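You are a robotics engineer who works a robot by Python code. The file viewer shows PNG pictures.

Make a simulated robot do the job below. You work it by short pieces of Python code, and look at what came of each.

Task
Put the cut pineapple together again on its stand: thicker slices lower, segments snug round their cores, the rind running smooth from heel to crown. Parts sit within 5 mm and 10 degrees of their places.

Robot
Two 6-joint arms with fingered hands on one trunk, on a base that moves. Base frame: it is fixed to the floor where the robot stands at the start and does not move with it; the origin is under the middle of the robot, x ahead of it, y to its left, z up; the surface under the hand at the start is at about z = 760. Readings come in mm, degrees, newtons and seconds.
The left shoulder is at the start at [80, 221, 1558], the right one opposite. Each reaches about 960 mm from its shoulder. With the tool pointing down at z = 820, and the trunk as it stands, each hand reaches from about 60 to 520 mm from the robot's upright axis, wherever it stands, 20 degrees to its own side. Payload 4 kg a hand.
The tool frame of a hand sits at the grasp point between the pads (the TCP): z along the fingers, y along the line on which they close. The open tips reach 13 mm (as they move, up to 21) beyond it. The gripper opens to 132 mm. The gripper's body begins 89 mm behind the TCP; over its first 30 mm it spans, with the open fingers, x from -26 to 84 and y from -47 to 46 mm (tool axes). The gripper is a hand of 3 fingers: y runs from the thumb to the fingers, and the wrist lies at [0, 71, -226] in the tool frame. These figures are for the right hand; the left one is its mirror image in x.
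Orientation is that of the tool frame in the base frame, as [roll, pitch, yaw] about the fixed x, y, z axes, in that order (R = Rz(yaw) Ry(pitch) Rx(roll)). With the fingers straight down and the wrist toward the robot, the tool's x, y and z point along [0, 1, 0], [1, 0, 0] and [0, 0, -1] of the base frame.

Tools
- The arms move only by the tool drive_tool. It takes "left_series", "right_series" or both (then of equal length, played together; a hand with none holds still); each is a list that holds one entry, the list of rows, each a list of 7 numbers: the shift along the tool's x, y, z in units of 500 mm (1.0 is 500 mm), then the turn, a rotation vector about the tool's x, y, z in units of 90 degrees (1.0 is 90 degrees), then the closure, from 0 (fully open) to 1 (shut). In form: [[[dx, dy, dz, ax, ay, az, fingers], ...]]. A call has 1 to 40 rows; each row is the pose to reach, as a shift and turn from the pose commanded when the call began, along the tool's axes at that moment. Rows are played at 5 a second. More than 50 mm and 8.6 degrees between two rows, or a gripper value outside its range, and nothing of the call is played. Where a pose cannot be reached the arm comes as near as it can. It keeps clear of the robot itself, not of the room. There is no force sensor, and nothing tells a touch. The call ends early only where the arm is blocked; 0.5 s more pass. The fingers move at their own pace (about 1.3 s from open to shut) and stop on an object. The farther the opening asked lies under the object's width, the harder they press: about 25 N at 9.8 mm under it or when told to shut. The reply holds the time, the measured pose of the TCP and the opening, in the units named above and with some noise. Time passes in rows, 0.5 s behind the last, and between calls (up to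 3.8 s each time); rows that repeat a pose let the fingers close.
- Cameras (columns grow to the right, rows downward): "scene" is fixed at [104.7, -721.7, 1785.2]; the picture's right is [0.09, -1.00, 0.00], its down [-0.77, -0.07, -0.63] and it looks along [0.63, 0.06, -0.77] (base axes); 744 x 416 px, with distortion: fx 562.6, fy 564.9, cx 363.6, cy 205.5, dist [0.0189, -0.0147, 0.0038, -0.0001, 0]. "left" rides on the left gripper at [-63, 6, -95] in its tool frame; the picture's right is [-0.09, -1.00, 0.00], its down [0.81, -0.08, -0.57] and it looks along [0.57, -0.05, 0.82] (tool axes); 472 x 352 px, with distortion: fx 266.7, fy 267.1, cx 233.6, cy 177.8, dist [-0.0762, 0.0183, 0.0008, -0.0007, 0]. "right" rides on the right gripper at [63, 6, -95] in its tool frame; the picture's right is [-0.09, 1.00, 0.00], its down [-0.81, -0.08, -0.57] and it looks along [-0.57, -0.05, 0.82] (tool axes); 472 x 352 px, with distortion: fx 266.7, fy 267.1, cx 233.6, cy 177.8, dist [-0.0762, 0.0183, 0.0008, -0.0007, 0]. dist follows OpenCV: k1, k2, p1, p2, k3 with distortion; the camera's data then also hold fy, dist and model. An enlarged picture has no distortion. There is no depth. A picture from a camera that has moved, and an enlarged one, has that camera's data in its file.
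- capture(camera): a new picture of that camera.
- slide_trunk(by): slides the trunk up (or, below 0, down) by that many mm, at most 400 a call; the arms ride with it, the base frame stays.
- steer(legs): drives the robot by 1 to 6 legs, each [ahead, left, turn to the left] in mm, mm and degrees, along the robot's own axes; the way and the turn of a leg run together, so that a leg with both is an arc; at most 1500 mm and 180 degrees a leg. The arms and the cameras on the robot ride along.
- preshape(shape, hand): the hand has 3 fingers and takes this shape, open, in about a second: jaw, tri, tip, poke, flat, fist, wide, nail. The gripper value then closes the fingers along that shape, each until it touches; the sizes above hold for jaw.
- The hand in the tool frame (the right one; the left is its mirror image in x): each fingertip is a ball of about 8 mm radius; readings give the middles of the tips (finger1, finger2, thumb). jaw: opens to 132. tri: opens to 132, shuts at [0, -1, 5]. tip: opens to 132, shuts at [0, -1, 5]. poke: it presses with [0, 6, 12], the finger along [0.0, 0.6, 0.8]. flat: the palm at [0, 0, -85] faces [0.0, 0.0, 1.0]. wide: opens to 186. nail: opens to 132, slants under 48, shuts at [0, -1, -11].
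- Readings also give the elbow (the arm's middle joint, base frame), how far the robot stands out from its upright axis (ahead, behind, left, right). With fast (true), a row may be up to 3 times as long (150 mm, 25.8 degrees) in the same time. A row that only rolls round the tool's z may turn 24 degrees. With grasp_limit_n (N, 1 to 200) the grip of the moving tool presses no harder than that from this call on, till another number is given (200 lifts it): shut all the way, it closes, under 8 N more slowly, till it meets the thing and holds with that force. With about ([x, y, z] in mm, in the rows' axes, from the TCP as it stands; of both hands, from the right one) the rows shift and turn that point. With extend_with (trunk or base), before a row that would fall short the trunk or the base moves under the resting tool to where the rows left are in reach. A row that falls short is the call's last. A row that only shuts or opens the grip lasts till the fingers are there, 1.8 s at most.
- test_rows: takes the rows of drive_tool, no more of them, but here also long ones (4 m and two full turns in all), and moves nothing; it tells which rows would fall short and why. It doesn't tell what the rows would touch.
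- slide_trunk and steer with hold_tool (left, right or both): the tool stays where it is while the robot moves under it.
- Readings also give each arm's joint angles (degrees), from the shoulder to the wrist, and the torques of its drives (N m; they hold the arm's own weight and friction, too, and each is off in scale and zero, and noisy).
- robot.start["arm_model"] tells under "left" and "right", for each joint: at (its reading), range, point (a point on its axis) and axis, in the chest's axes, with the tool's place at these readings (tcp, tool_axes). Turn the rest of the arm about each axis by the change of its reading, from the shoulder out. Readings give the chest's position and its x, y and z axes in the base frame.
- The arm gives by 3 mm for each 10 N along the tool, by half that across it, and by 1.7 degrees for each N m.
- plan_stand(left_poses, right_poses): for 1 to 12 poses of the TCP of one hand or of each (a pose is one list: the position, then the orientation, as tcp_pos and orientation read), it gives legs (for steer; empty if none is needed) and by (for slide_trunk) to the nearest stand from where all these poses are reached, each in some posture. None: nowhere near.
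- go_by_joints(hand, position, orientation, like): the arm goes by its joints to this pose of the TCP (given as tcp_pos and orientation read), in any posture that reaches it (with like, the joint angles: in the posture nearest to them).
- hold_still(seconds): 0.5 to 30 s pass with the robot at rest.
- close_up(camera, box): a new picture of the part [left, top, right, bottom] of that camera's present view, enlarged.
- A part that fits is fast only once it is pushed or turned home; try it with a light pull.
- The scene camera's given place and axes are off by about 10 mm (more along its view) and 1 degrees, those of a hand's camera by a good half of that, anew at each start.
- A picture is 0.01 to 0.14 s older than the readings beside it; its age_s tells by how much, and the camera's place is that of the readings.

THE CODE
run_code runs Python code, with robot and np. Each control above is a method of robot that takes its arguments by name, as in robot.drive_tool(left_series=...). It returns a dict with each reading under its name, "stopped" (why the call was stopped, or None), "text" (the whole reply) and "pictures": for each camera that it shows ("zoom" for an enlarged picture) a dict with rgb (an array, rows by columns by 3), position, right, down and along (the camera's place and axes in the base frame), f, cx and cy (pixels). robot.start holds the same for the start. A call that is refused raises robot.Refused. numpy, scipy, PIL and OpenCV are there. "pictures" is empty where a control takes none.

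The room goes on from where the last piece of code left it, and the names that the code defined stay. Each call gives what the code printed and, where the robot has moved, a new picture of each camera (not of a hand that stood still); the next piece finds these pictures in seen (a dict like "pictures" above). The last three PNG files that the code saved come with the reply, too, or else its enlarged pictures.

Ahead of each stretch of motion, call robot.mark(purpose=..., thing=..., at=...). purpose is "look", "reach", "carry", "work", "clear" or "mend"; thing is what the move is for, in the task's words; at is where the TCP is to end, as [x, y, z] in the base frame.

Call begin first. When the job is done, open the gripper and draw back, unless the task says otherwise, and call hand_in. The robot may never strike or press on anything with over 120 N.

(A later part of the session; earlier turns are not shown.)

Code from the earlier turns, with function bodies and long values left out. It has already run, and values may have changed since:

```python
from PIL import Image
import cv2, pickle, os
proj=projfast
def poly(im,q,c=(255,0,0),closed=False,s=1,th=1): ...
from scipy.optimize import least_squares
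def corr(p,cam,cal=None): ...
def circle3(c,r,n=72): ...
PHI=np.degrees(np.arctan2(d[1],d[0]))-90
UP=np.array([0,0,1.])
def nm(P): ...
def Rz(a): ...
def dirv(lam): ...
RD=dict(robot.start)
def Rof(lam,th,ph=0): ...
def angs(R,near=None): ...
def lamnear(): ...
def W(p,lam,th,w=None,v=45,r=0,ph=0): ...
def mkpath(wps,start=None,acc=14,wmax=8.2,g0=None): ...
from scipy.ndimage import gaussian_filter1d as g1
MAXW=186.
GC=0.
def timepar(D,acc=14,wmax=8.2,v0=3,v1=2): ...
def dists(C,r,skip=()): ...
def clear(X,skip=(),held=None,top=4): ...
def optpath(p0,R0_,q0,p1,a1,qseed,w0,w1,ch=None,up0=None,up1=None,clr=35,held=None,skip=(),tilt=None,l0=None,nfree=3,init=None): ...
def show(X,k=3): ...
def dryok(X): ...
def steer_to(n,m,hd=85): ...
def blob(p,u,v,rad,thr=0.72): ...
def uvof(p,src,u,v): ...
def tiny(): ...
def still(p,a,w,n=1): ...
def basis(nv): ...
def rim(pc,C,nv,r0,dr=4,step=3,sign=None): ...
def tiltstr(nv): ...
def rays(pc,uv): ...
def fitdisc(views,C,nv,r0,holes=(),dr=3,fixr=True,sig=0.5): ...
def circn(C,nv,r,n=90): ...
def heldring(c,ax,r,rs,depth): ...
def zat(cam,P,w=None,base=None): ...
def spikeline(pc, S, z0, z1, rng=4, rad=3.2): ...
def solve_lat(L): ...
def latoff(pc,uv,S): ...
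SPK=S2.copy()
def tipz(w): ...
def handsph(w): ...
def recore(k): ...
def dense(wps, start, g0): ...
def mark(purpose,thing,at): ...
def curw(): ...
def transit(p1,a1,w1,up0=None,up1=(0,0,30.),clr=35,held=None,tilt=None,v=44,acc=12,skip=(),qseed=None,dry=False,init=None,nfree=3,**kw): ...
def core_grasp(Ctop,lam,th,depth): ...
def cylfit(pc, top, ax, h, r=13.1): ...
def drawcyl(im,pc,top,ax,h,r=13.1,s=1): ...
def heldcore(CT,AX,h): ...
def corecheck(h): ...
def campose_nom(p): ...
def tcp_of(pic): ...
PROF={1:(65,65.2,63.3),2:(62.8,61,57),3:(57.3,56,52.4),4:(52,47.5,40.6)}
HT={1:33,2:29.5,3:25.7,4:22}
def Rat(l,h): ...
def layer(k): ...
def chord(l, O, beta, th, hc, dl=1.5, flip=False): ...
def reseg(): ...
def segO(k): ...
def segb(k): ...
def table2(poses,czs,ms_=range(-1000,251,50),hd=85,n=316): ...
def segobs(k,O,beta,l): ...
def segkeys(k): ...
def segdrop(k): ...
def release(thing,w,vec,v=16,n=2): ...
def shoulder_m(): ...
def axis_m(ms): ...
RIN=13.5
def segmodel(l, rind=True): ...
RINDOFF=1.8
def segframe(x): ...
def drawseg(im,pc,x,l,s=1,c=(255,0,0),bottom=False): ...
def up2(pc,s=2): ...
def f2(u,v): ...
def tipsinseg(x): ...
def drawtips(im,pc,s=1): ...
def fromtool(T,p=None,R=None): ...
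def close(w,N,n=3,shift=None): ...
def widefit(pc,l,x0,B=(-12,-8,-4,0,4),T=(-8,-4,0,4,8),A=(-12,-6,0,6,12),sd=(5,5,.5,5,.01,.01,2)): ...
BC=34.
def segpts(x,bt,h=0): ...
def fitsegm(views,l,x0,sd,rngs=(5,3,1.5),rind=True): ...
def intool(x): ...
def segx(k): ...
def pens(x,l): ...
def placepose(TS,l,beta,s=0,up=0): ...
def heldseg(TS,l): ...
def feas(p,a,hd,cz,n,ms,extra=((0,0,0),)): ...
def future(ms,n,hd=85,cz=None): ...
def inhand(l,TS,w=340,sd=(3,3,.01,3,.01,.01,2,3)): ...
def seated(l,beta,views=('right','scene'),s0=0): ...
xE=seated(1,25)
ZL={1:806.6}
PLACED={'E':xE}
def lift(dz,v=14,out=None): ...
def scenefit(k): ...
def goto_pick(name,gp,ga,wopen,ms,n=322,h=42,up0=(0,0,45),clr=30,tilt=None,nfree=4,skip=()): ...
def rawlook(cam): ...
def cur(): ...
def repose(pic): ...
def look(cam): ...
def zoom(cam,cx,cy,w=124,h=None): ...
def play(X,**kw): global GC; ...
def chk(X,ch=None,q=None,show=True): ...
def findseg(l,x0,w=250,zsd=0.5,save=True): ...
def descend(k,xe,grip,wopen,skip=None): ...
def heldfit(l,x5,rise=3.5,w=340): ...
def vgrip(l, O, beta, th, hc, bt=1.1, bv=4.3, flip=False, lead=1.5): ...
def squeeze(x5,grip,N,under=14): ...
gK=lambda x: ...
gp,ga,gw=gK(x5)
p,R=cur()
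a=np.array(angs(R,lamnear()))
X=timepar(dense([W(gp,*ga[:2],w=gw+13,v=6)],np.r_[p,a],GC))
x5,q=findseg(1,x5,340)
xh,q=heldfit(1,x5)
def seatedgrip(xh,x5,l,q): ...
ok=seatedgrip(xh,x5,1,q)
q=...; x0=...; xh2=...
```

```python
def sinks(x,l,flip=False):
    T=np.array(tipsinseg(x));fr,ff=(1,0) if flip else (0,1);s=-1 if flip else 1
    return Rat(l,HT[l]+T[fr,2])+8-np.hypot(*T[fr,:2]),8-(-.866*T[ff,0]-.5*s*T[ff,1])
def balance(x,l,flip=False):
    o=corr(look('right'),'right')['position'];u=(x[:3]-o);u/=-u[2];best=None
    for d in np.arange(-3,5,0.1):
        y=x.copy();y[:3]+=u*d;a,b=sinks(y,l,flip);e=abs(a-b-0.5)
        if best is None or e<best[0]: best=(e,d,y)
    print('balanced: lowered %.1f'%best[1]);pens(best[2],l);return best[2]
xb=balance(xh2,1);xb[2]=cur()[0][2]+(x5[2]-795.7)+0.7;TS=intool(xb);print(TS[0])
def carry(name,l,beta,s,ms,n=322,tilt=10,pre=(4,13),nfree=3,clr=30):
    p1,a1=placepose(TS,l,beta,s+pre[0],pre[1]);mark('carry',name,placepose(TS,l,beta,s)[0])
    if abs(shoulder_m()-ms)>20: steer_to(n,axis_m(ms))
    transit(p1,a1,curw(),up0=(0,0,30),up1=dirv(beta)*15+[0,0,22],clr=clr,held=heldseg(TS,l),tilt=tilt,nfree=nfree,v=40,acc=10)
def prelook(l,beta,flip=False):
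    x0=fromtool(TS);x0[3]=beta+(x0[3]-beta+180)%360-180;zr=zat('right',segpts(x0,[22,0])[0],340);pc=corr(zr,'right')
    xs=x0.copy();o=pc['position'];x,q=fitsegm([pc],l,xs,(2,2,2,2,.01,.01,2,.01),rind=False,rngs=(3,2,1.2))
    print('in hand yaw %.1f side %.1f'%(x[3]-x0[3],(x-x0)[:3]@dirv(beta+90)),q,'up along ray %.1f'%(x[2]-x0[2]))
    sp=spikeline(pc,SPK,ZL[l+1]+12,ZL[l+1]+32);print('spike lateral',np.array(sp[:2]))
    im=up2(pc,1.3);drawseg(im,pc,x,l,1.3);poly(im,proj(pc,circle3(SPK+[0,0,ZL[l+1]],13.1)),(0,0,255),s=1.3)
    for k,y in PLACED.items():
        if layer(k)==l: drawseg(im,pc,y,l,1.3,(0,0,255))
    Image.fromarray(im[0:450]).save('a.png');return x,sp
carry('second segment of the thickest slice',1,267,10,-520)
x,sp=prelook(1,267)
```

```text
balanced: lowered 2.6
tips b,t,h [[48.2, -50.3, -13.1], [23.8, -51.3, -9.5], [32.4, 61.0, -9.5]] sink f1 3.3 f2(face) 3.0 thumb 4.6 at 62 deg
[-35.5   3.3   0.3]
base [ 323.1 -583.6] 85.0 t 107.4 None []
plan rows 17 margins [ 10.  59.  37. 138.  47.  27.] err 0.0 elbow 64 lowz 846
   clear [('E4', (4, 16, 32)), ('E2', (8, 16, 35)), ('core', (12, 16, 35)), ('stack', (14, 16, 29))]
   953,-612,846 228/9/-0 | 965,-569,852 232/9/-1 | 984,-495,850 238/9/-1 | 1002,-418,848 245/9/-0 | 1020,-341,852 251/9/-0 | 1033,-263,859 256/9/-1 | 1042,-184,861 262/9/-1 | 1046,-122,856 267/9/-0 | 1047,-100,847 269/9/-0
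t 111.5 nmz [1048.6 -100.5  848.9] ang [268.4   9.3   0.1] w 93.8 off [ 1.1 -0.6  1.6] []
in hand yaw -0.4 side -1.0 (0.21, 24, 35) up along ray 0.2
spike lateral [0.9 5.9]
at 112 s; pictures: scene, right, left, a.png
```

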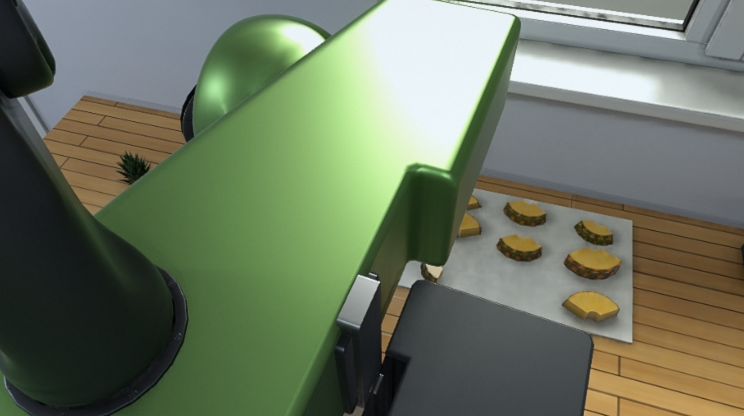

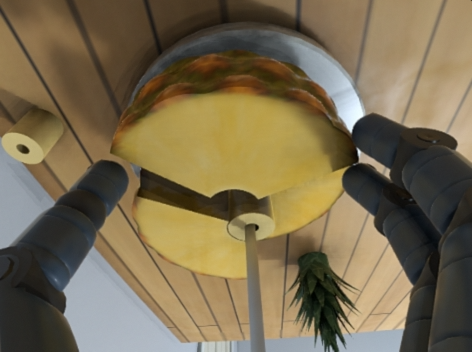

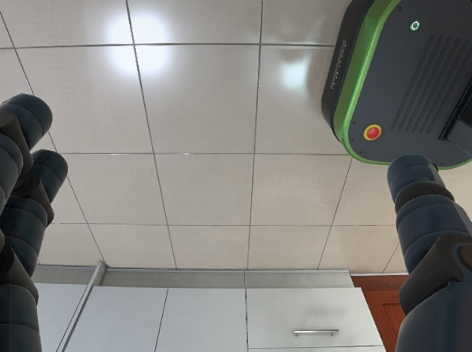

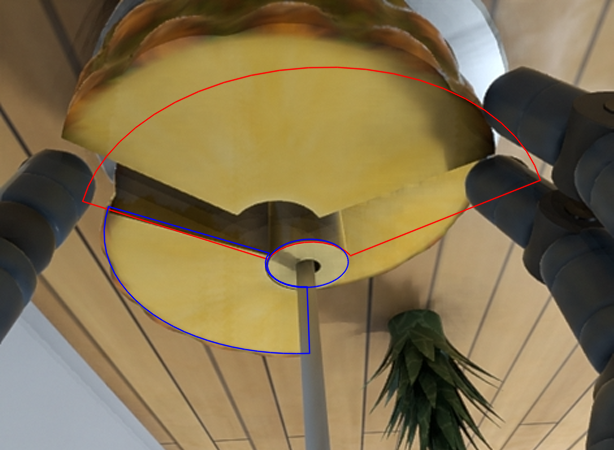

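```python
x0=np.r_[SPK[:2]+dirv(267)[:2]*20+dirv(357)[:2]*8,ZL[2],262,0,0,0,0]
zr=zat('right',segpts(x0,[22,0])[0],340);pc=corr(zr,'right')
xk,q=widefit(pc,1,x0,B=(-14,14),T=(-12,12),A=(-14,14),sd=(5,5,1,5,.01,.01,.01));print(xk,q);e=xk[:3]-SPK;print('out',e@dirv(267),'side',e@dirv(357),'CoM r',np.linalg.norm((e+dirv(xk[3])*37)[:2]))
x2,q=fitsegm([pc],1,xk,[4,4,4,4,4,4,2],rngs=(3,1.5));print('free',x2,q);print(tipsinseg(xk),RD['right_fingertips'])
xe2,q=fitsegm([pc],1,xE,[3,3,.3,3,.01,.01,.01],rngs=(3,1.5),rind=False);print('E',xe2-xE,q)
im=up2(pc,1.6);drawseg(im,pc,xk,1,1.6);drawtips(im,pc,1.6);Image.fromarray(im).save('a.png')
```

```text
[1010.8 -306.6  840.6  259.5    0.     0.     0.     0. ] (0.1, 59, 66)
out 18.515482149262965 side 9.174322698510435 CoM r 55.366546688799836
free [1011.  -305.4  840.4  260.4    3.6   -0.1   -0.3    0. ] (0.06, 61, 66)
[[50.5, -52.1, 1.6], [26.5, -55.4, 4.2], [20.9, 57.0, 4.7]] [[12.0, 54.9, 4.8], [-12.3, 54.4, 6.1], [-0.6, -57.5, 3.9]]
E [ 3.6 -1.  -0.1  0.2 -0.  -0.   0.   0. ] (0.17, 26, 37)
at 112 s; pictures: a.png
```

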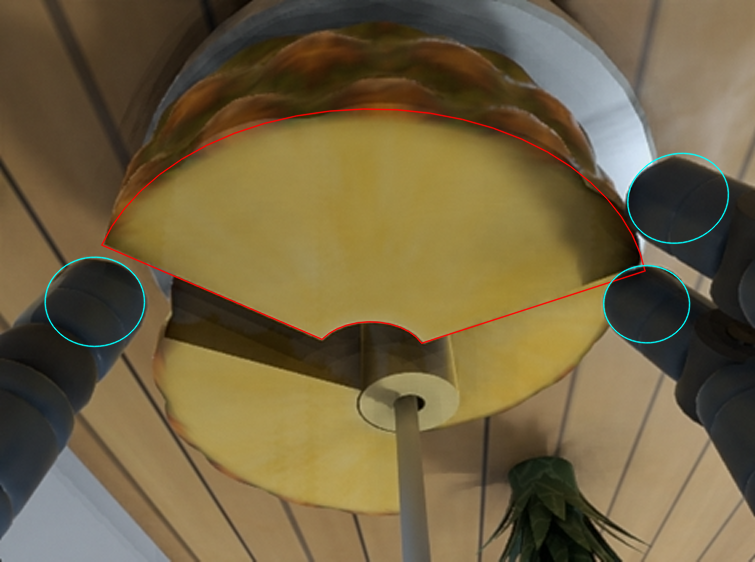

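```python
PLACED['K']=xk;segobs('K',xk[:3]-[0,0,33],xk[3],1)
def handsph(w):
    yt=w/2+8.3;S=[];f=np.clip((w-20)/112,0,1.5)
    yd=yt+15-21*f;zd=-10-8*min(f,1);ym=53+5*f;zm=-38-11*min(f,1);zt=5 if w<132 else tipz(w)
    for x,s in ((12,1),(-12,1),(0,-1)):
        S+=[[x,s*yt,zt,8.7],[x,s*(yt+yd)/2,(zt+zd)/2,8.7],[x,s*yd,zd,10],[x,s*(yd+ym)/2,(zd+zm)/2,10],[x,s*ym,zm,12],[x,s*(ym+32)/2,(zm-88)/2,11]]
    S+=[[0,20,-112,27],[0,-20,-112,27],[0,0,-112,27],[-31,2,-108,12],[-31,2,-124,12],[67,6,-104,18],[44,6,-115,10],[0,10,-150,36],[0,26,-172,38],[0,48,-199,42],[0,71,-226,58]]
    return np.array(S,float)
def dgrip(l,O,beta,mode,th,hc,d=22,ph=0):
    # mode a: thumb on ccw face, b: fingers on cw face, c: fingers on ccw face (flipped), d: thumb on cw face (flipped)
    side=1 if mode in 'ac' else -1;fa=beta+60*side;e=dirv(fa);nin=dirv(fa-90*side);R_=Rat(l,hc);flip=mode in 'cd'
    lam=fa+(180 if flip else 0);R=Rof(lam,-th if flip else th,ph)
    if mode in 'ad':
        far=(np.sqrt((R_+7.5)**2-(d-11.7)**2)*.75+np.sqrt((R_+7.5)**2-(d+11.7)**2)*.25);w=far+9-17;T=O+hc*UP+e*d-nin*8.7
        return T-R@np.array([0,-(w/2+9),5]),np.array([lam,-th if flip else th,ph]),w
    far=np.sqrt((R_+8.5)**2-d*d);w=far+8-17;F=O+hc*UP+e*d-nin*7.7
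    return F-R@np.array([0,(w/2+8),5]),np.array([lam,-th if flip else th,ph]),w
gH=lambda x:dgrip(1,np.r_[x[:2],x[2]-33],x[3],'a',12,23)
gp,ga,gw=gH(segx('H'));print(gp,ga,gw)
table2({'H':(gp,ga),'Hup':(gp+[0,0,45],ga)},(1410,),range(-1100,-700,25),n=322)
pp,pa,_=dgrip(1,SPK+[0,0,ZL[1]]+dirv(117)*8,147.5,'a',12,23);sq=(SPK+[0,0,ZL[1]+22]+dirv(207)*22,[207,20,0])
table2({'place':(pp,pa),'up':(pp+[0,0,50],pa),'squeeze':sq},(1410,),range(-600,100,25),n=322)
X=still(gp,ga,gw+16);clear(X,skip=segkeys('H'));X=still(pp,pa,gw+6);clear(X,top=7)
```

```text
[  788.5 -1138.1   794.9] [247.6  12.    0. ] 61.56158018347894
ms from range(-1100, -700, 25) cz (1410,)
  H        ###########77711
  Hup      ###########77771
ms from range(-600, 100, 25) cz (1410,)
  place    ......######################
  up       .....#######################
  squeeze  ....########################
   clear [('L0', (11, 0, 2)), ('D1', (14, 0, 12)), ('table', (16, 0, 0)), ('D0', (18, 0, 12))]
   clear [('core', (0, 0, 12)), ('K2', (1, 0, 14)), ('K0', (3, 0, 14)), ('spike', (10, 0, 12)), ('K4', (11, 0, 14)), ('stack', (15, 0, 12)), ('E0', (20, 0, 12))]
at 112 s; pictures: none, as the robot has not moved
```

```python
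mark('clear','second segment of the thickest slice',cur()[0]+[0,0,22]);play(lift(22,v=12))
goto_pick('third segment of the thickest slice',gp,ga,gw+18,-870,up0=dirv(267)*25+[0,0,15],nfree=3)
xe,q=findseg(1,segx('H'),280)
```

```text
t 112.6 nmz [1047.8  -99.9  870.5] ang [268.4   9.3   0.1] w 91.5 off [-0.7  0.8 -0.5] []
plan rows 15 margins [ 11.  69.  49. 140.  49.   7.] err 0.0 elbow 58 lowz 837
   clear [('K2', (20, 0, 0)), ('K3', (20, 0, 12)), ('K4', (20, 0, 0)), ('K1', (21, 0, 12))]
   1049,-108,874 268/9/0 | 1053,-157,882 266/10/-0 | 1055,-239,880 263/10/-1 | 1051,-322,867 259/11/-1 | 1047,-405,851 256/11/-1 | 1039,-489,845 252/12/-1 | 1030,-558,842 249/12/-0 | 1026,-583,837 248/12/0
t 116.1 nmz [1027.6 -583.3  837.1] ang [247.5  11.8  -0.4] w 79.4 off [ 1.  -0.8  0.3] []
base [ 322.2 -933.2] 84.6 t 119.2 None []
to grasp [ -0.3   7.1 -43. ]
seg [  826.2 -1135.4   800.    187.2] (0.08, 58, 66) moved [-1.   2.1 -0.  -0.4]
at 119 s; pictures: scene, right, left, a.png
```

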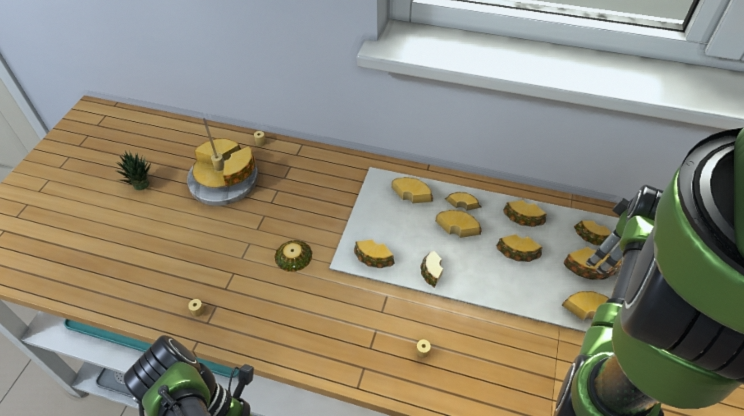

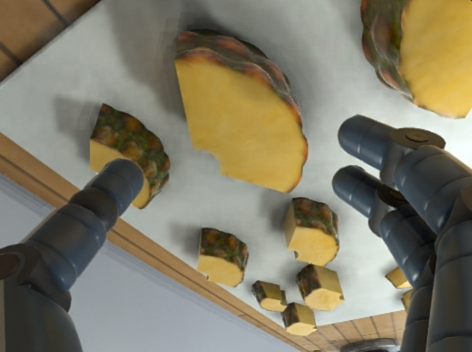

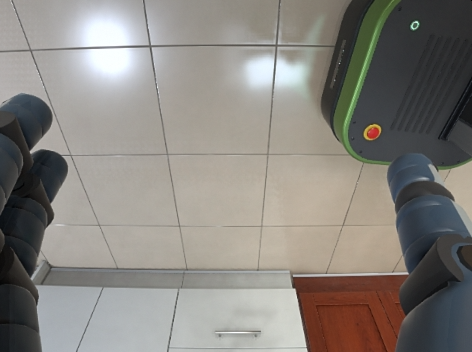

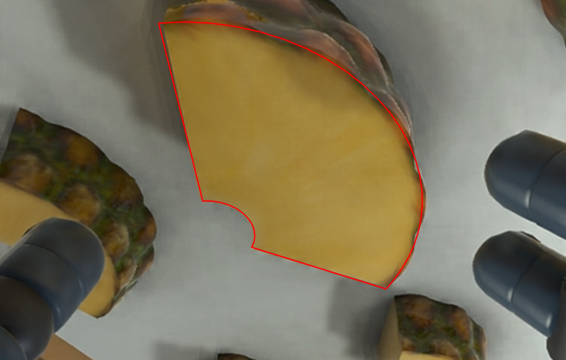

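```python
SQ=90. # direction of the pinch in the segment frame
def segpts(x,bt,h=0):
    bt=np.atleast_2d(bt).astype(float);u=np.array([np.cos(np.radians(SQ)),np.sin(np.radians(SQ))]);c=np.array([BC,0])
    bt=bt-np.outer((bt-c)@u,u)*x[6]/100
    return x[:3]+np.c_[bt,np.zeros(len(bt))+h]@segframe(x).T
def fitsegm(views,l,x0,sd,rngs=(5,3,1.5),rind=True):
    M=segmodel(l,rind);x=np.zeros(8);x[:len(x0)]=x0;x0=x.copy();sd=np.r_[sd,[.01]*(8-len(sd))];u=np.array([np.cos(np.radians(SQ)),np.sin(np.radians(SQ))]);c=np.array([BC,0])
    imgs=[cv2.GaussianBlur(pc['rgb'],(0,0),0.7).astype(np.float32) for pc in views]
    for rng in rngs:
        us=np.arange(-rng-1,rng+1.01,0.05);data=[]
        for pc,img in zip(views,imgs):
            P=segpts(x,(M[:,None,:2]+us[None,:,None]*M[:,None,2:4]).reshape(-1,2));q=proj(pc,P).reshape(len(M),len(us),2).astype(np.float32)
            ok=(q.min((1,2))>1)&(q[...,0].max(1)<img.shape[1]-2)&(q[...,1].max(1)<img.shape[0]-2)
            v=cv2.remap(img,q[...,0],q[...,1],cv2.INTER_LINEAR);gs=np.where(M[:,4:]==1,np.linalg.norm(g1(v,5,axis=1,order=1),axis=2),np.maximum(-g1(v[...,1],10,axis=1,order=1),0))
            gs=gs*np.exp(-0.5*(us/(rng*1.3))**2);i=20+np.argmax(gs[:,20:-20],1);k=np.arange(len(M));ok&=gs[k,i]>0.12
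            data.append((pc['position'],rays(pc,q[k,i][ok].astype(float)),M[ok]))
        def res(x):
            F=segframe(x);o=[]
            for O,D,m in data:
                P=O+D*(((x[:3]-O)@F[:,2])/(D@F[:,2]))[:,None];bt=((P-x[:3])@F)[:,:2];bt=bt+np.outer((bt-c)@u,u)*(1/(1-x[6]/100)-1);o.append(np.sum((bt-m[:,:2])*m[:,2:4],1)*m[:,4])
            return np.concatenate(o)
        def f(dx):
            e=res(x0+dx*sd)/max(0.25,rng/6);return np.r_[np.sign(e)*np.sqrt(np.log1p(e*e)),dx]
        x=x0+least_squares(f,(x-x0)/sd+1e-3).x*sd
    e=res(x);return x,(round(float(np.median(np.abs(e))),2),int((np.abs(e)<0.4).sum()),len(e))
def heldfit(l,x5,rise=1.0,w=330,zsd=1.5,tilt=.01):
    zr=zat('right',segpts(x5,[28,0])[0],w);pc=corr(zr,'right');x0=x5.copy();x0[2]+=rise;x0[6]=max(x0[6],3)
    x,q=fitsegm([pc],l,x0,[4,4,zsd,4,tilt,tilt,3,.01],rngs=(4,2,1.2))
    if q[1]<42: x,q=widefit(pc,l,x0,B=(-8,8),sd=(5,5,zsd,5,tilt,tilt,3))
    d=x-x5;p,R=cur();e=R[:,0]*[1,1,0];print('held',x[:7],q,'moved along x %.1f y %.1f up %.1f yaw %.1f'%(d[:3]@e/np.linalg.norm(e),d[:3]@R[:,1],d[2],d[3]),'tips',tipsinseg(x))
    im=up2(pc,1.2);drawseg(im,pc,x,l,1.2);Image.fromarray(im[20:400]).save('a.png');return x,q
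def squeeze(x5,grip,N,under=12):
    gp,ga,gw=grip(x5);p,R=cur();a=np.array(angs(R,lamnear()));sh=(gp-p)*[1,1,0];a[0]+=(ga[0]-a[0]+180)%360-180;print('shift',sh,'gw %.1f'%gw)
    assert np.linalg.norm(sh)<5
    play(np.vstack([still(p+sh,a,gw+7),still(p+sh,a,gw-under,3)]),grasp_limit_n=N);print(RD['right_fingertips'])
SQ=-30.
descend('H',xe,gH,gw+18);x5,q=findseg(1,xe,330);print(tipsinseg(x5));assert q[1]>45
zt5=x5[2]-cur()[0][2]
squeeze(x5,gH,10);xh,q=heldfit(1,x5)
```

```text
plan rows 5 margins [ 12.  68.  51. 163.  58.   9.] err 0.0 elbow 59 lowz 795
   clear [('L0', (10, 4, 2)), ('D1', (14, 4, 12)), ('table', (16, 4, 0)), ('D0', (18, 4, 12))]
t 120.6 nmz [1024.1 -928.5  794.5] ang [247.2  12.   -0.1] w 79.3 off [-0.  -0.3 -0.4] []
seg [  826.  -1135.3   800.5   187. ] (0.12, 59, 66) moved [-0.2  0.1  0.5 -0.1]
[[86.0, -9.8, -13.3], [74.3, -30.4, -8.1], [-4.4, 28.1, -9.6]]
shift [-0.2  0.5  0. ] gw 61.6
t 121.9 nmz [1023.9 -928.2  794.3] ang [247.2  11.9  -0.2] w 53.2 off [ 0.  -0.2 -0.2] []
[[13.0, 32.5, 5.0], [-12.4, 37.8, 4.9], [0.5, -34.9, 3.6]]
held [  825.2 -1134.6   799.6   184.9     0.      0.      0.2] (0.1, 63, 66) moved along x -0.1 y 1.0 up -0.9 yaw -2.2 tips [[71.6, 1.9, -12.8], [64.7, -22.6, -7.4], [6.3, 22.6, -9.1]]
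at 122 s; pictures: scene, right, a.png
```

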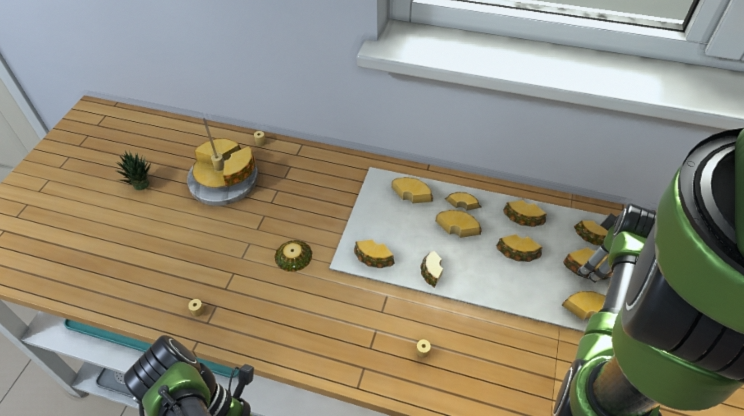

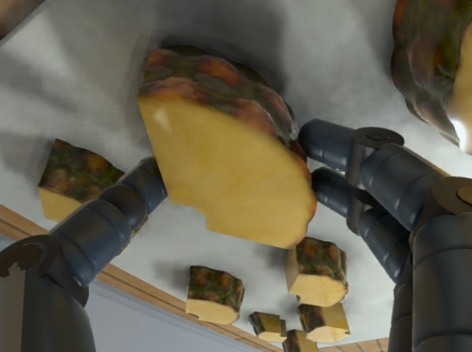

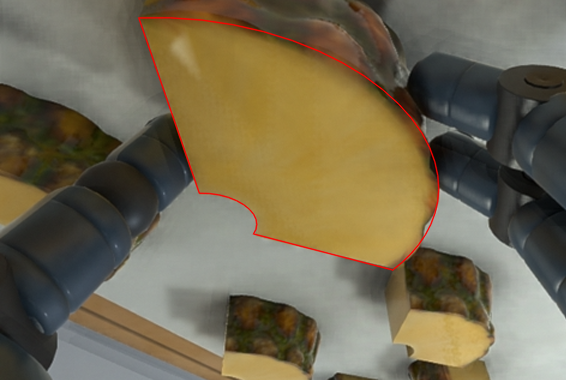

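```python
def refit(l,TS,tilt=3):
    x0=fromtool(TS);x0=np.r_[x0[:7],0];zr=zat('right',segpts(x0,[28,0])[0],330);pc=corr(zr,'right')
    x,q=fitsegm([pc],l,x0,[3,3,1,3,tilt,tilt,1.5,.01],rngs=(4,2,1.2));d=x-x0;p,R=cur()
    print('in hand change (tool)',R.T@d[:3],'yaw,pitch,roll',d[3:6],'now tilt',x[4:6],'sq %.1f'%x[6],q)
    im=up2(pc,1.2);drawseg(im,pc,x,l,1.2);Image.fromarray(im[20:400]).save('a.png');return x,q,pc
TS=intool(xh);segdrop('H');mark('carry','third segment of the thickest slice',pp)
play(lift(44,v=13));print(RD['right_fingertips']);x,q,pc=refit(1,TS)
```

```text
t 123.3 nmz [1023.8 -928.   838.1] ang [247.2  11.9  -0.1] w 53.2 off [-0.1  0.3 -0.1] []
[[13.0, 32.5, 5.0], [-12.3, 36.9, 6.1], [0.5, -33.8, 3.9]]
in hand change (tool) [-0.8  0.1  0.5] yaw,pitch,roll [-0.1  2.1  0.6] now tilt [2.1 0.7] sq -0.4 (0.07, 66, 66)
at 123 s; pictures: scene, right, a.png
```

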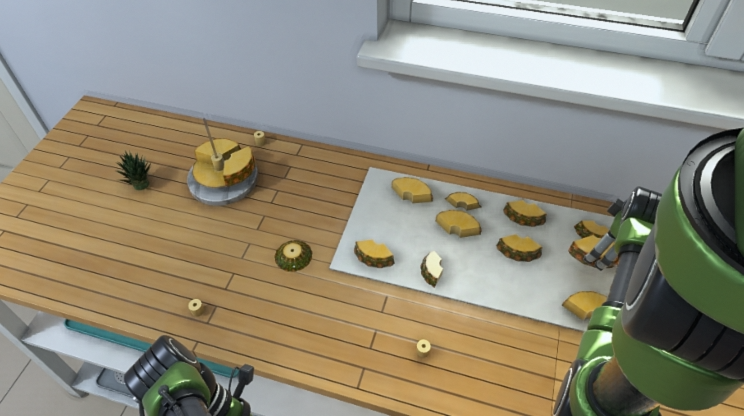

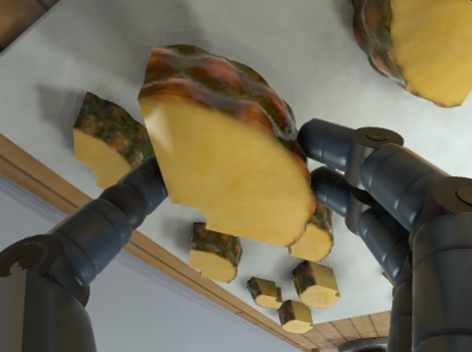

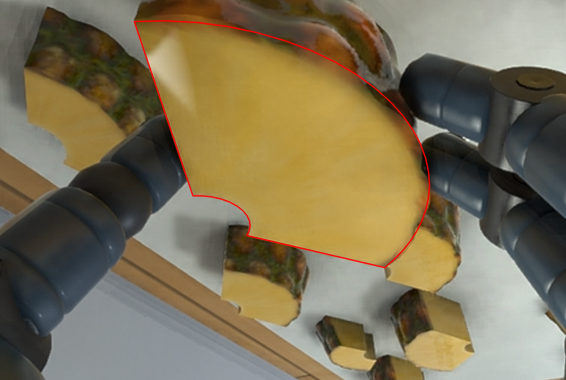

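```python
HA=59.3;KERF=0.15
def segmodel(l,rind=True):
    Rt=PROF[l][2];P=[];c,s_=np.cos(np.radians(HA)),np.sin(np.radians(HA))
    for s in (1,-1):
        d=np.array([c,s*s_]);n=np.array([-s_,s*c])
        for r in np.linspace(17,Rt-4,14): P.append([*(d*r-n*KERF),*n,1])
    for a in np.radians(np.linspace(-45,45,9)): P.append([RIN*np.cos(a),RIN*np.sin(a),-np.cos(a),-np.sin(a),1])
    if rind:
        for a in np.radians(np.linspace(-56,56,29)): P.append([(Rt-RINDOFF)*np.cos(a),(Rt-RINDOFF)*np.sin(a),np.cos(a),np.sin(a),0.3])
    return np.array(P)
x,q,pc=refit(1,TS);x[4:6]=0;x,q=fitsegm([pc],1,x,[2,2,.3,2,.01,.01,1]);TS=intool(x)
C1=recore('c1');print(C1,nm(C1))
table2({'c1_%d'%l:(core_grasp(C1,l,28,10),[l,28,0]) for l in (180,190,200)},(1410,),range(-400,101,25),n=325)
zs=zat('scene',SPK+[0,0,835]);ps=corr(zs,'scene')
for k in 'EK':
    y,q=fitsegm([ps],1,PLACED[k],[3,3,.01,3,.01,.01,.01],rngs=(3,1.5));print(k,y[:4],y[:4]-PLACED[k][:4],q)
steer_to(326,axis_m(-190));x,q,pc=refit(1,TS)
```

```text
in hand change (tool) [-0.6 -0.   0.4] yaw,pitch,roll [0.6 1.6 0.1] now tilt [1.6 0.2] sq 0.4 (0.06, 66, 66)
[1139.2 -355.2  790.6] [1190.   -88.2  790.6]
ms from range(-400, 101, 25) cz (1410,)
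  c1_180   ........#############
  c1_190   ......###############
  c1_200   ....#################
E [1006.9 -287.4  839.8   27. ] [-0.2 -0.2 -0.  -0.3] (0.08, 63, 64)
K [1009.3 -307.3  840.6  260.4] [-1.5 -0.7 -0.   0.9] (0.09, 64, 66)
base [ 321.9 -256.7] 85.5 t 128.0 None []
in hand change (tool) [-0.5  0.  -0.1] yaw,pitch,roll [ 0.   1.4 -0. ] now tilt [1.5 0. ] sq 0.3 (0.05, 63, 66)
at 128 s; pictures: scene, right, left, a.png
```

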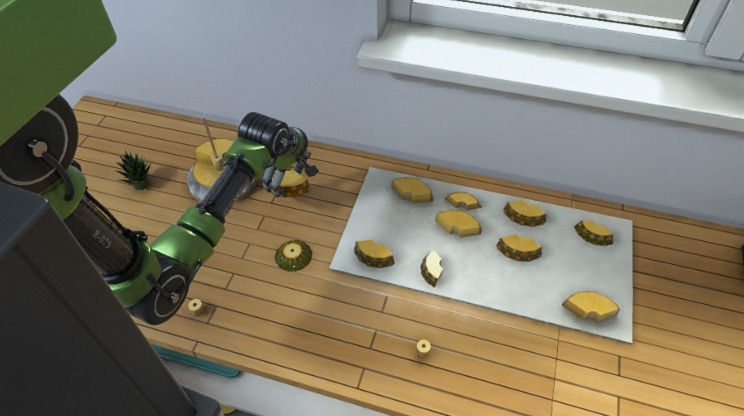

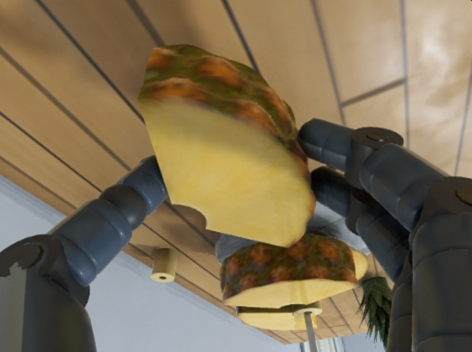

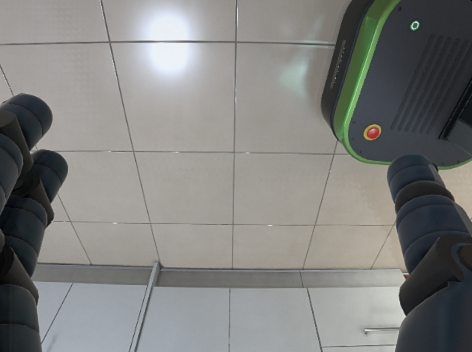

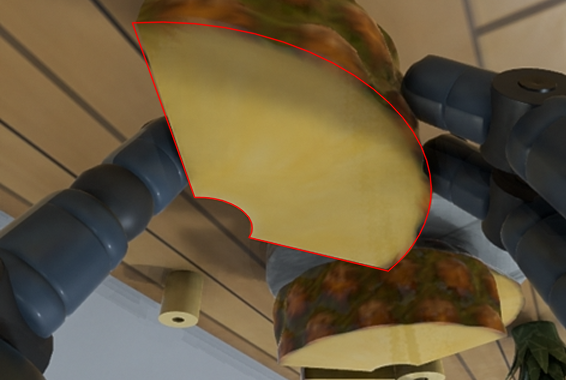

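```python
PLACED['E'][3]=27.2;PLACED['K'][:2]=[1010,-307];PLACED['K'][3]=260;segobs('K',PLACED['K'][:3]-[0,0,33.6],260,1)
def placepose(TS,l,beta,off=np.zeros(3),up=0):
    F=Rz(beta+PHI);R=F@TS[1].T;apex=SPK+[0,0,ZL[l]+HT[l]+up]+off
    return apex-R@TS[0],np.array(angs(R,beta+angs(TS[1].T,0)[0]*0+LOFF))
def carry(name,l,beta,off,pre,ms=None,n=324,tilt=10,nfree=3,clr=30,up0=(0,0,30)):
    p1,a1=placepose(TS,l,beta,off+pre*[1,1,0],pre[2]);mark('carry',name,placepose(TS,l,beta,off)[0])
    if ms is not None and abs(shoulder_m()-ms)>20: steer_to(n,axis_m(ms))
    transit(p1,a1,curw(),up0=up0,up1=pre/np.linalg.norm(pre)*25,clr=clr,held=heldseg(TS,l),tilt=tilt,nfree=nfree,v=40,acc=10)
def prelook(l,TS):
    x,q,pc=refit(l,TS);sp=spikeline(pc,SPK,ZL[l+1]+14,ZL[l+1]+34);print('spike lateral',np.array(sp[:2]))
    im=up2(pc,1.3);drawseg(im,pc,x,l,1.3);poly(im,proj(pc,circle3(SPK+[0,0,ZL[l+1]],13.1)),(0,0,255),s=1.3)
    for k,y in PLACED.items():
        if layer(k)==l: drawseg(im,pc,y,l,1.3,(0,0,255))
    Image.fromarray(im[0:450]).save('a.png');return x,sp,pc
LOFF=60;offH=dirv(117)*10.5+dirv(207)*1.5
carry('third segment of the thickest slice',1,147.2,offH,dirv(147)*7+UP*15)
x,sp,pc=prelook(1,TS)
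```

```text
plan rows 11 margins [ 13.  65.  35. 124.  24.  10.] err 0.0 elbow 60 lowz 846
   clear [('E3', (5, 10, 33)), ('E1', (8, 10, 36)), ('core', (9, 10, 12)), ('E0', (15, 10, 36))]
   1023,-238,846 248/12/-0 | 1012,-210,877 243/12/-0 | 991,-146,901 231/12/-0 | 977,-69,896 222/12/-0 | 987,-25,869 212/12/-0 | 999,-24,850 209/12/-0
t 130.7 nmz [997.6 -24.3 849.7] ang [208.7  11.9  -0.2] w 52.8 off [-1.3 -0.5 -0. ] []
in hand change (tool) [ 0.1 -0.5 -1. ] yaw,pitch,roll [-0.2  2.1 -2.1] now tilt [ 2.1 -2.1] sq 1.0 (0.04, 66, 66)
spike lateral [0.3 5.8]
at 131 s; pictures: scene, right, a.png
```

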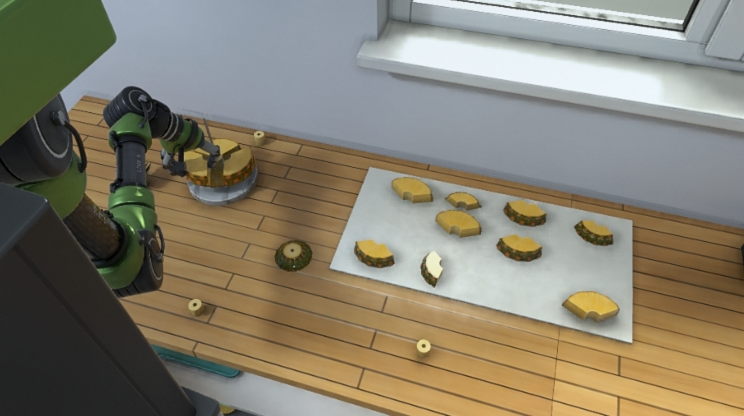

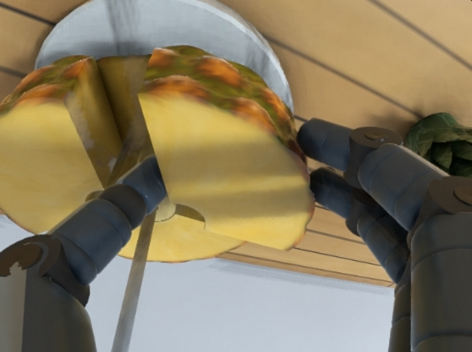

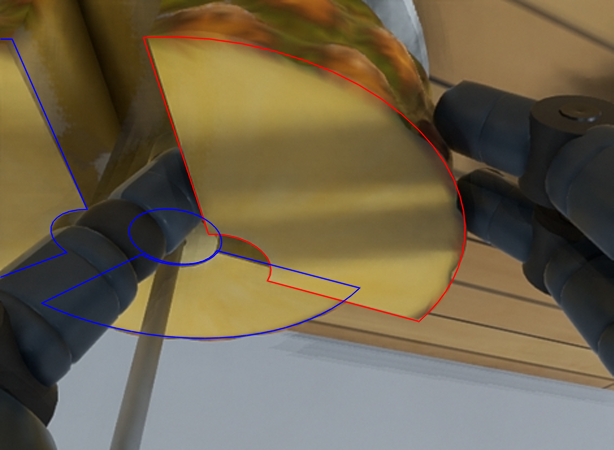

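```python
def setdown(l,beta,off,via,press=0.5):
    p1,a1=placepose(TS,l,beta,off,-press);X=mkpath([W(p1+via,*a1[:2],ph=a1[2],v=7,r=4),W(p1,*a1[:2],ph=a1[2],v=3)]);Q,M,E=chk(X);assert E.max()<1;play(X)
def letgo(name,wopen,yshift,up=24,out=0):
    p,R=cur();a=np.array(angs(R,lamnear()));p2=p+R[:,1]*yshift;e=R[:,0]*[1,1,0];p3=p2+[0,0,up]+e*out;mark('clear',name,p3)
    X=np.vstack([still(p2,a,wopen,2),timepar(dense([W(p3,*a[:2],ph=a[2],v=10)],np.r_[p2,a],1-wopen/MAXW),acc=8)]);Q,M,E=chk(X);assert E.max()<1;play(X)
def survey(l,keys,views=('right','scene')):
    pcs=[corr(zat(c,SPK+[0,0,ZL[l+1]-8],400 if c=='right' else 124),c) for c in views];ims=[up2(pc,1.3 if c=='right' else 1.7) for c,pc in zip(views,pcs)]
    for k in keys:
        x0=PLACED[k].copy();x0[2]=ZL[l+1];x0[4:]=0
        x,q=fitsegm(pcs,l,x0,[2.5,2.5,.4,2.5,.01,.01,.01],rngs=(3,1.8,1.2));e=x[:3]-SPK;PLACED[k]=x;segobs(k,np.r_[x[:2],ZL[l]],x[3],l)
        print(k,'out %.1f side %.1f top %.1f beta %.1f'%(e@dirv(x[3]),e@dirv(x[3]+90),x[2],x[3]),q)
        for c,pc,im in zip(views,pcs,ims): drawseg(im,pc,x,l,1.3 if c=='right' else 1.7)
    Image.fromarray(np.hstack([im[:450] if c=='right' else im[130:580,330:930] for c,im in zip(views,ims)])).save('a.png')
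setdown(1,147.2,offH,dirv(147)*2+UP*6)
PLACED['H']=np.r_[SPK[:2]+offH[:2],ZL[2],147.2,0,0,0,0]
letgo('third segment of the thickest slice',68,2.5,26,4)
survey(1,'EKH')
```

```text
plan rows 4 margins [ 50.  74.  55. 124.  26.  83.] err 0.0 elbow 112 lowz 834
t 131.8 nmz [1005.2  -27.2  834.2] ang [208.7  11.9  -0.2] w 52.8 off [ 0.6  0.1 -0. ] []
plan rows 6 margins [ 50.  74.  52. 124.  24.  82.] err 0.0 elbow 113 lowz 834
t 133.5 nmz [1000.6  -26.9  860.1] ang [208.7  12.   -0.2] w 67.5 off [ 0.1 -0.1 -0.2] []
E out -1.5 side -1.3 top 840.9 beta 26.9 (0.14, 85, 112)
K out 18.6 side 10.1 top 840.7 beta 260.5 (0.11, 99, 119)
H out 11.8 side -2.9 top 840.7 beta 146.4 (0.11, 110, 131)
at 133 s; pictures: scene, right, a.png
```

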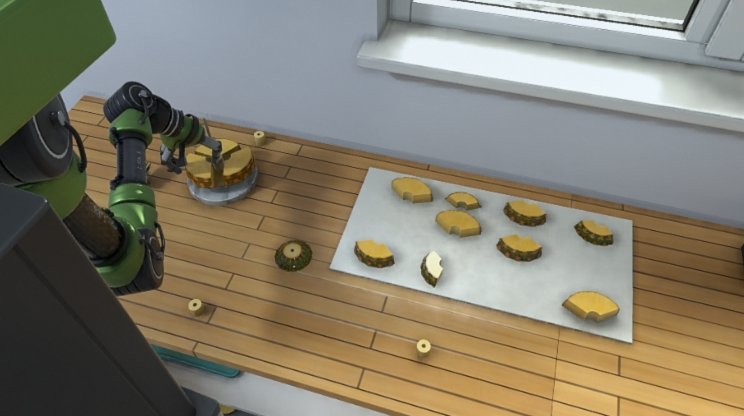

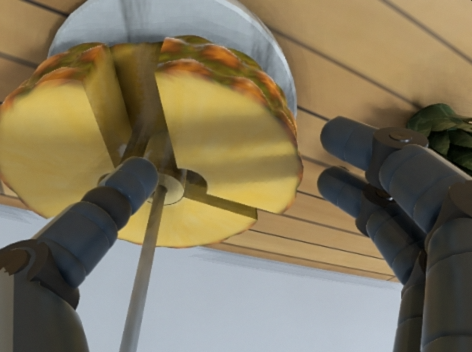

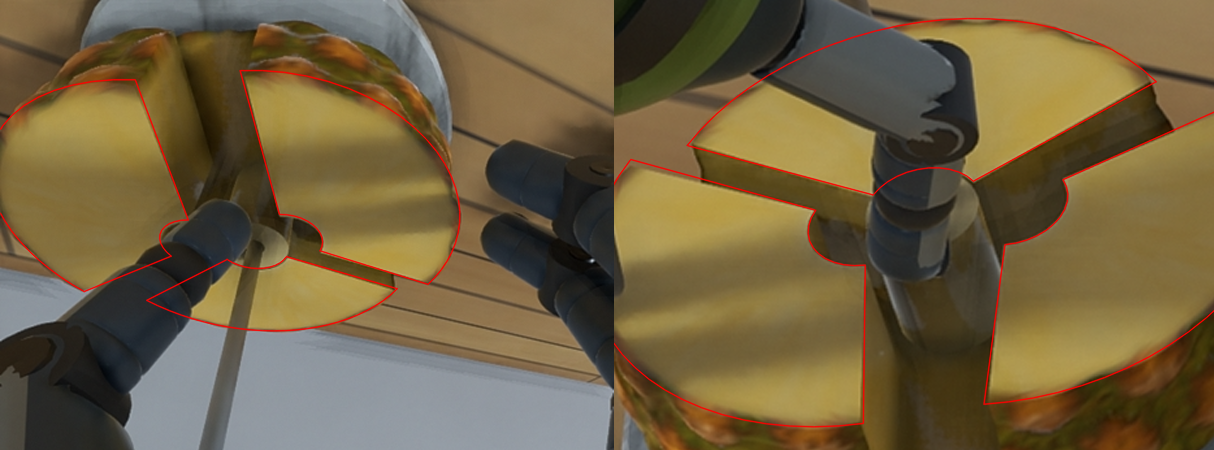

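```python
ZL={1:807.3};[ZL.__setitem__(l+1,ZL[l]+HT[l]) for l in (1,2,3,4)]
def squeeze_home(l,kf,kt,lam,th,xoff,hc,N=8,name='segments',under=6):
    # kf: segment on the fingers' side, kt: on the thumb's side
    R=Rof(lam,th);e=dirv(lam);y=dirv(lam-90);R_=Rat(l,hc+4);sg=1 if xoff>0 else -1
    of=PLACED[kf][:3]-SPK;ot=PLACED[kt][:3]-SPK
    def ends(of,ot): return of@y+np.sqrt((R_+8)**2-(xoff-sg*11.3-of@e)**2),ot@y-np.sqrt((R_+9)**2-(xoff-ot@e)**2)
    f0,t0=ends(of,ot);f1_,t1=ends(np.zeros(3),np.zeros(3));w0=f0-t0-17;w1=f1_-t1-17;print('widths',round(w0),round(w1),'centres',round((f0+t0)/2,1),round((f1_+t1)/2,1))
    def tcp(w,c,dz=0): return SPK+[0,0,ZL[l]+hc+dz]+e*xoff+y*c-R[:,2]*(5 if w<132 else tipz(w))
    wo=min(w0+20,184);c0=(f0+t0)/2;c1=(f1_+t1)/2
    mark('work',name,tcp(w1,c1));p,Rc=cur()
    X1=mkpath([W(tcp(wo,c0,HT[l]-hc+15),lam,th,w=wo,v=14,r=6),W(tcp(wo,c0),lam,th,v=9)]);X1[:,6]=np.minimum(X1[:,6],np.interp(np.arange(len(X1)),[0,max(2,len(X1)*.45)],[X1[0,6],1-wo/MAXW]))
    n=int((w0-w1)/5)+1;ws=np.r_[w0+6,np.linspace(w0,w1,n),w1-under,w1-under];cs=np.r_[c0,np.linspace(c0,c1,n),c1,c1]
    X2=np.array([np.r_[tcp(max(w,w1),c),lam,th,0,1-w/MAXW] for w,c in zip(ws,cs)])
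    Q,M,E=chk(np.vstack([X1,X2]));clear(X1,top=5);clear(X2,skip=segkeys(kf)+segkeys(kt));assert E.max()<1
    return X1,X2
X1,X2=squeeze_home(1,'H','K',205,20,21,21,name='segments of the thickest slice, snug round the core')
for s_ in X1: print(nm(s_[:3]),s_[3:5],round((1-s_[6])*186))
```

```text
widths 159 125 centres -4.1 0.7
plan rows 17 margins [ 45.  71.  52. 123.  26.  83.] err 0.0 elbow 96 lowz 819
   clear [('H2', (-6, 6, 8)), ('K0', (-3, 6, 14)), ('H0', (-3, 6, 3)), ('K1', (-1, 6, 14)), ('K2', (1, 1, 12))]
   clear [('spike', (11, 0, 21)), ('stack', (12, 9, 0)), ('E3', (28, 8, 6)), ('E1', (32, 8, 6))]
[1005.7  -32.8  857.7] [208.1  13.3] 86
[1014.5  -42.7  853.7] [207.   15.6] 118
[1023.3  -52.7  849.7] [206.   17.9] 149
[1030.9  -61.4  844.3] [205.1  19.8] 176
[1031.5  -62.1  835.1] [205.  20.] 179
[1031.5  -62.1  826.2] [205.  20.] 179
[1031.5  -62.1  819. ] [205.  20.] 179
at 133 s; pictures: none, as the robot has not moved
```

```python
_hs2=handsph
def handsph(w):
    if w<=132: return _hs2(w)
    S=_hs2(132);a=np.arcsin(np.clip((w/2+8.3-30)/102.7,-1,1))-np.arcsin(44.3/102.7);c,s=np.cos(a),np.sin(a)
    sg=np.sign(S[:18,1]);y=np.abs(S[:18,1])-30;z=S[:18,2]+88;S[:18,1]=sg*(30+y*c+z*s);S[:18,2]=-88-y*s+z*c;return S
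def squeeze_home(l,kf,kt,lam,th,xoff,hc,name='segments',under=6):
    R=Rof(lam,th);e=dirv(lam);y=dirv(lam-90);R_=Rat(l,hc+2);sg=1 if xoff>0 else -1
    of=PLACED[kf][:3]-SPK;ot=PLACED[kt][:3]-SPK
    def ends(of,ot): return of@y+np.sqrt((R_+8)**2-(xoff-sg*11.3-of@e)**2),ot@y-np.sqrt((R_+9)**2-(xoff-ot@e)**2)
    f0,t0=ends(of,ot);f1_,t1=ends(np.zeros(3),np.zeros(3));w0=f0-t0-17;w1=f1_-t1-17;print('widths',round(w0),round(w1),'centres',round((f0+t0)/2,1),round((f1_+t1)/2,1))
    def tcp(w,c,dz=0): return SPK+[0,0,ZL[l]+hc+dz]+e*xoff+y*c-R[:,2]*(5 if w<132 else tipz(w))
    wo=min(w0+24,184);c0=(f0+t0)/2;c1=(f1_+t1)/2
    mark('work',name,tcp(w1,c1));p,Rc=cur();up=tcp(wo,c0);up[2]=max(p[2]-3,tcp(wo,c0,HT[l]-hc+17)[2])
    X1=mkpath([W(up,lam,th,w=wo,v=9,r=3),W(tcp(wo,c0),lam,th,v=10)])
    n=int((w0-w1)/5)+1;ws=np.r_[w0+8,np.linspace(w0,w1,n),w1-under,w1-under];cs=np.r_[c0,np.linspace(c0,c1,n),c1,c1]
    X2=np.array([np.r_[tcp(max(w,w1),c),lam,th,0,1-w/MAXW] for w,c in zip(ws,cs)])
    Q,M,E=chk(np.vstack([X1,X2]));clear(X1,top=5);clear(X2,skip=segkeys(kf)+segkeys(kt));assert E.max()<1
    return X1,X2
X1,X2=squeeze_home(1,'H','K',205,20,21,24.5,name='segments of the thickest slice, snug round the core')
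play(X1,grasp_limit_n=8);print(RD['right_fingertips'],[nm(cur()[0]+cur()[1]@t-SPK).round(0) for t in np.array(RD['right_fingertips'])])
survey(1,'EKH')
```

```text
widths 158 125 centres -4.1 0.7
plan rows 20 margins [ 45.  71.  51. 123.  25.  82.] err 0.0 elbow 96 lowz 821
   clear [('K0', (5, 2, 12)), ('K1', (5, 2, 12)), ('K2', (6, 2, 12)), ('H0', (7, 9, 2)), ('H2', (7, 9, 7))]
   clear [('spike', (11, 0, 21)), ('stack', (15, 8, 0)), ('E3', (28, 8, 6)), ('E1', (32, 9, 6))]
t 136.1 nmz [1032.3  -61.6  821.3] ang [205.1  20.   -0.1] w 181.1 off [ 0.5  0.2 -0.1] []
[[11.9, 99.4, -11.1], [-13.0, 99.1, -10.8], [-0.4, -99.4, -12.8]] [array([-69.,  73., 828.]), array([-48.,  83., 836.]), array([  25., -102.,  833.])]
E out -1.1 side -1.4 top 840.6 beta 27.2 (0.16, 85, 110)
K out 18.5 side 10.1 top 840.8 beta 260.5 (0.1, 93, 104)
H out 11.5 side -4.3 top 840.2 beta 146.5 (0.15, 80, 104)
at 136 s; pictures: scene, right, a.png
```

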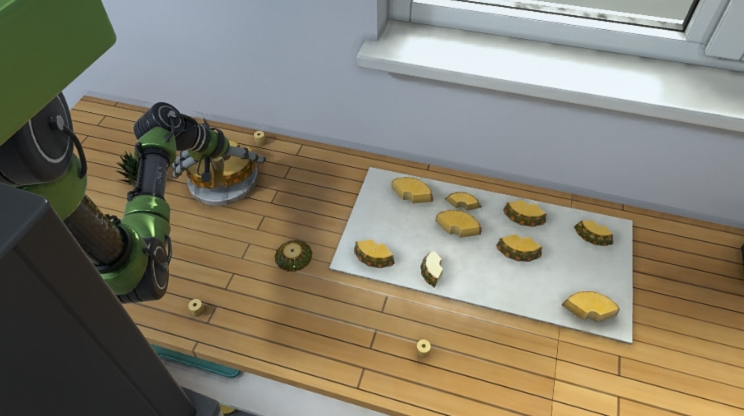

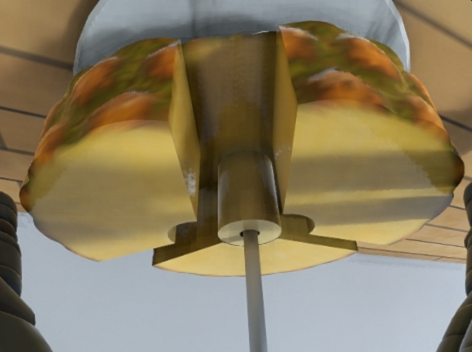

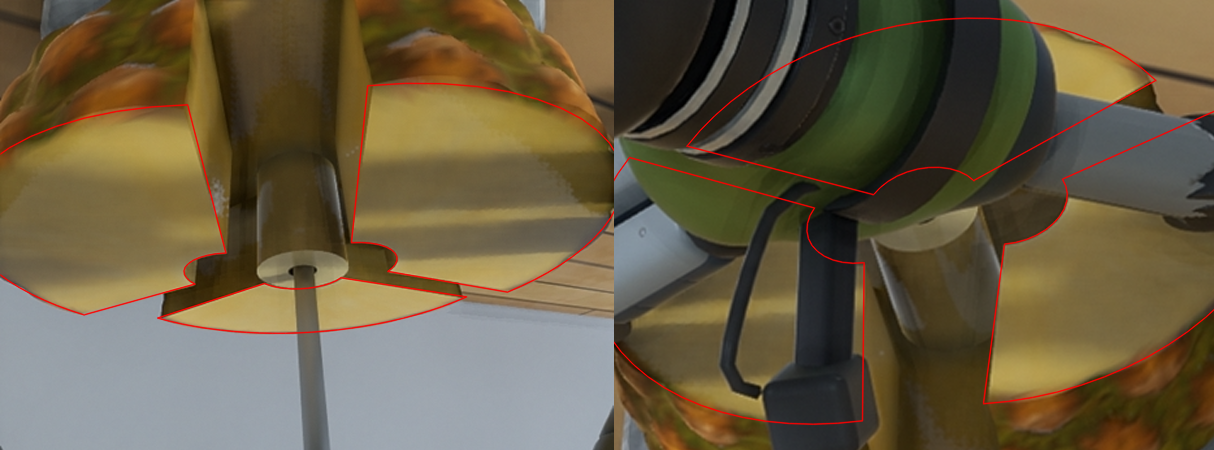

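```python
play(X2);print(RD['right_fingertips'])
for k,b in (('K',267),('H',147)): PLACED[k][:2]=SPK[:2];PLACED[k][3]=b
survey(1,'EKH',('right',))
```

```text
t 139.7 nmz [1025.   -59.7  836.8] ang [205.2  20.   -0.1] w 121.6 off [0.2 0.2 0.3] []
[[12.0, 63.2, 7.0], [-12.2, 66.7, 6.0], [0.1, -66.1, 5.0]]
E out 0.8 side -1.0 top 839.8 beta 26.4 (0.08, 57, 62)
K out -1.7 side -3.0 top 840.5 beta 267.0 (0.15, 56, 65)
H out 1.2 side 3.4 top 840.0 beta 143.5 (0.09, 62, 66)
at 140 s; pictures: scene, right, a.png
```

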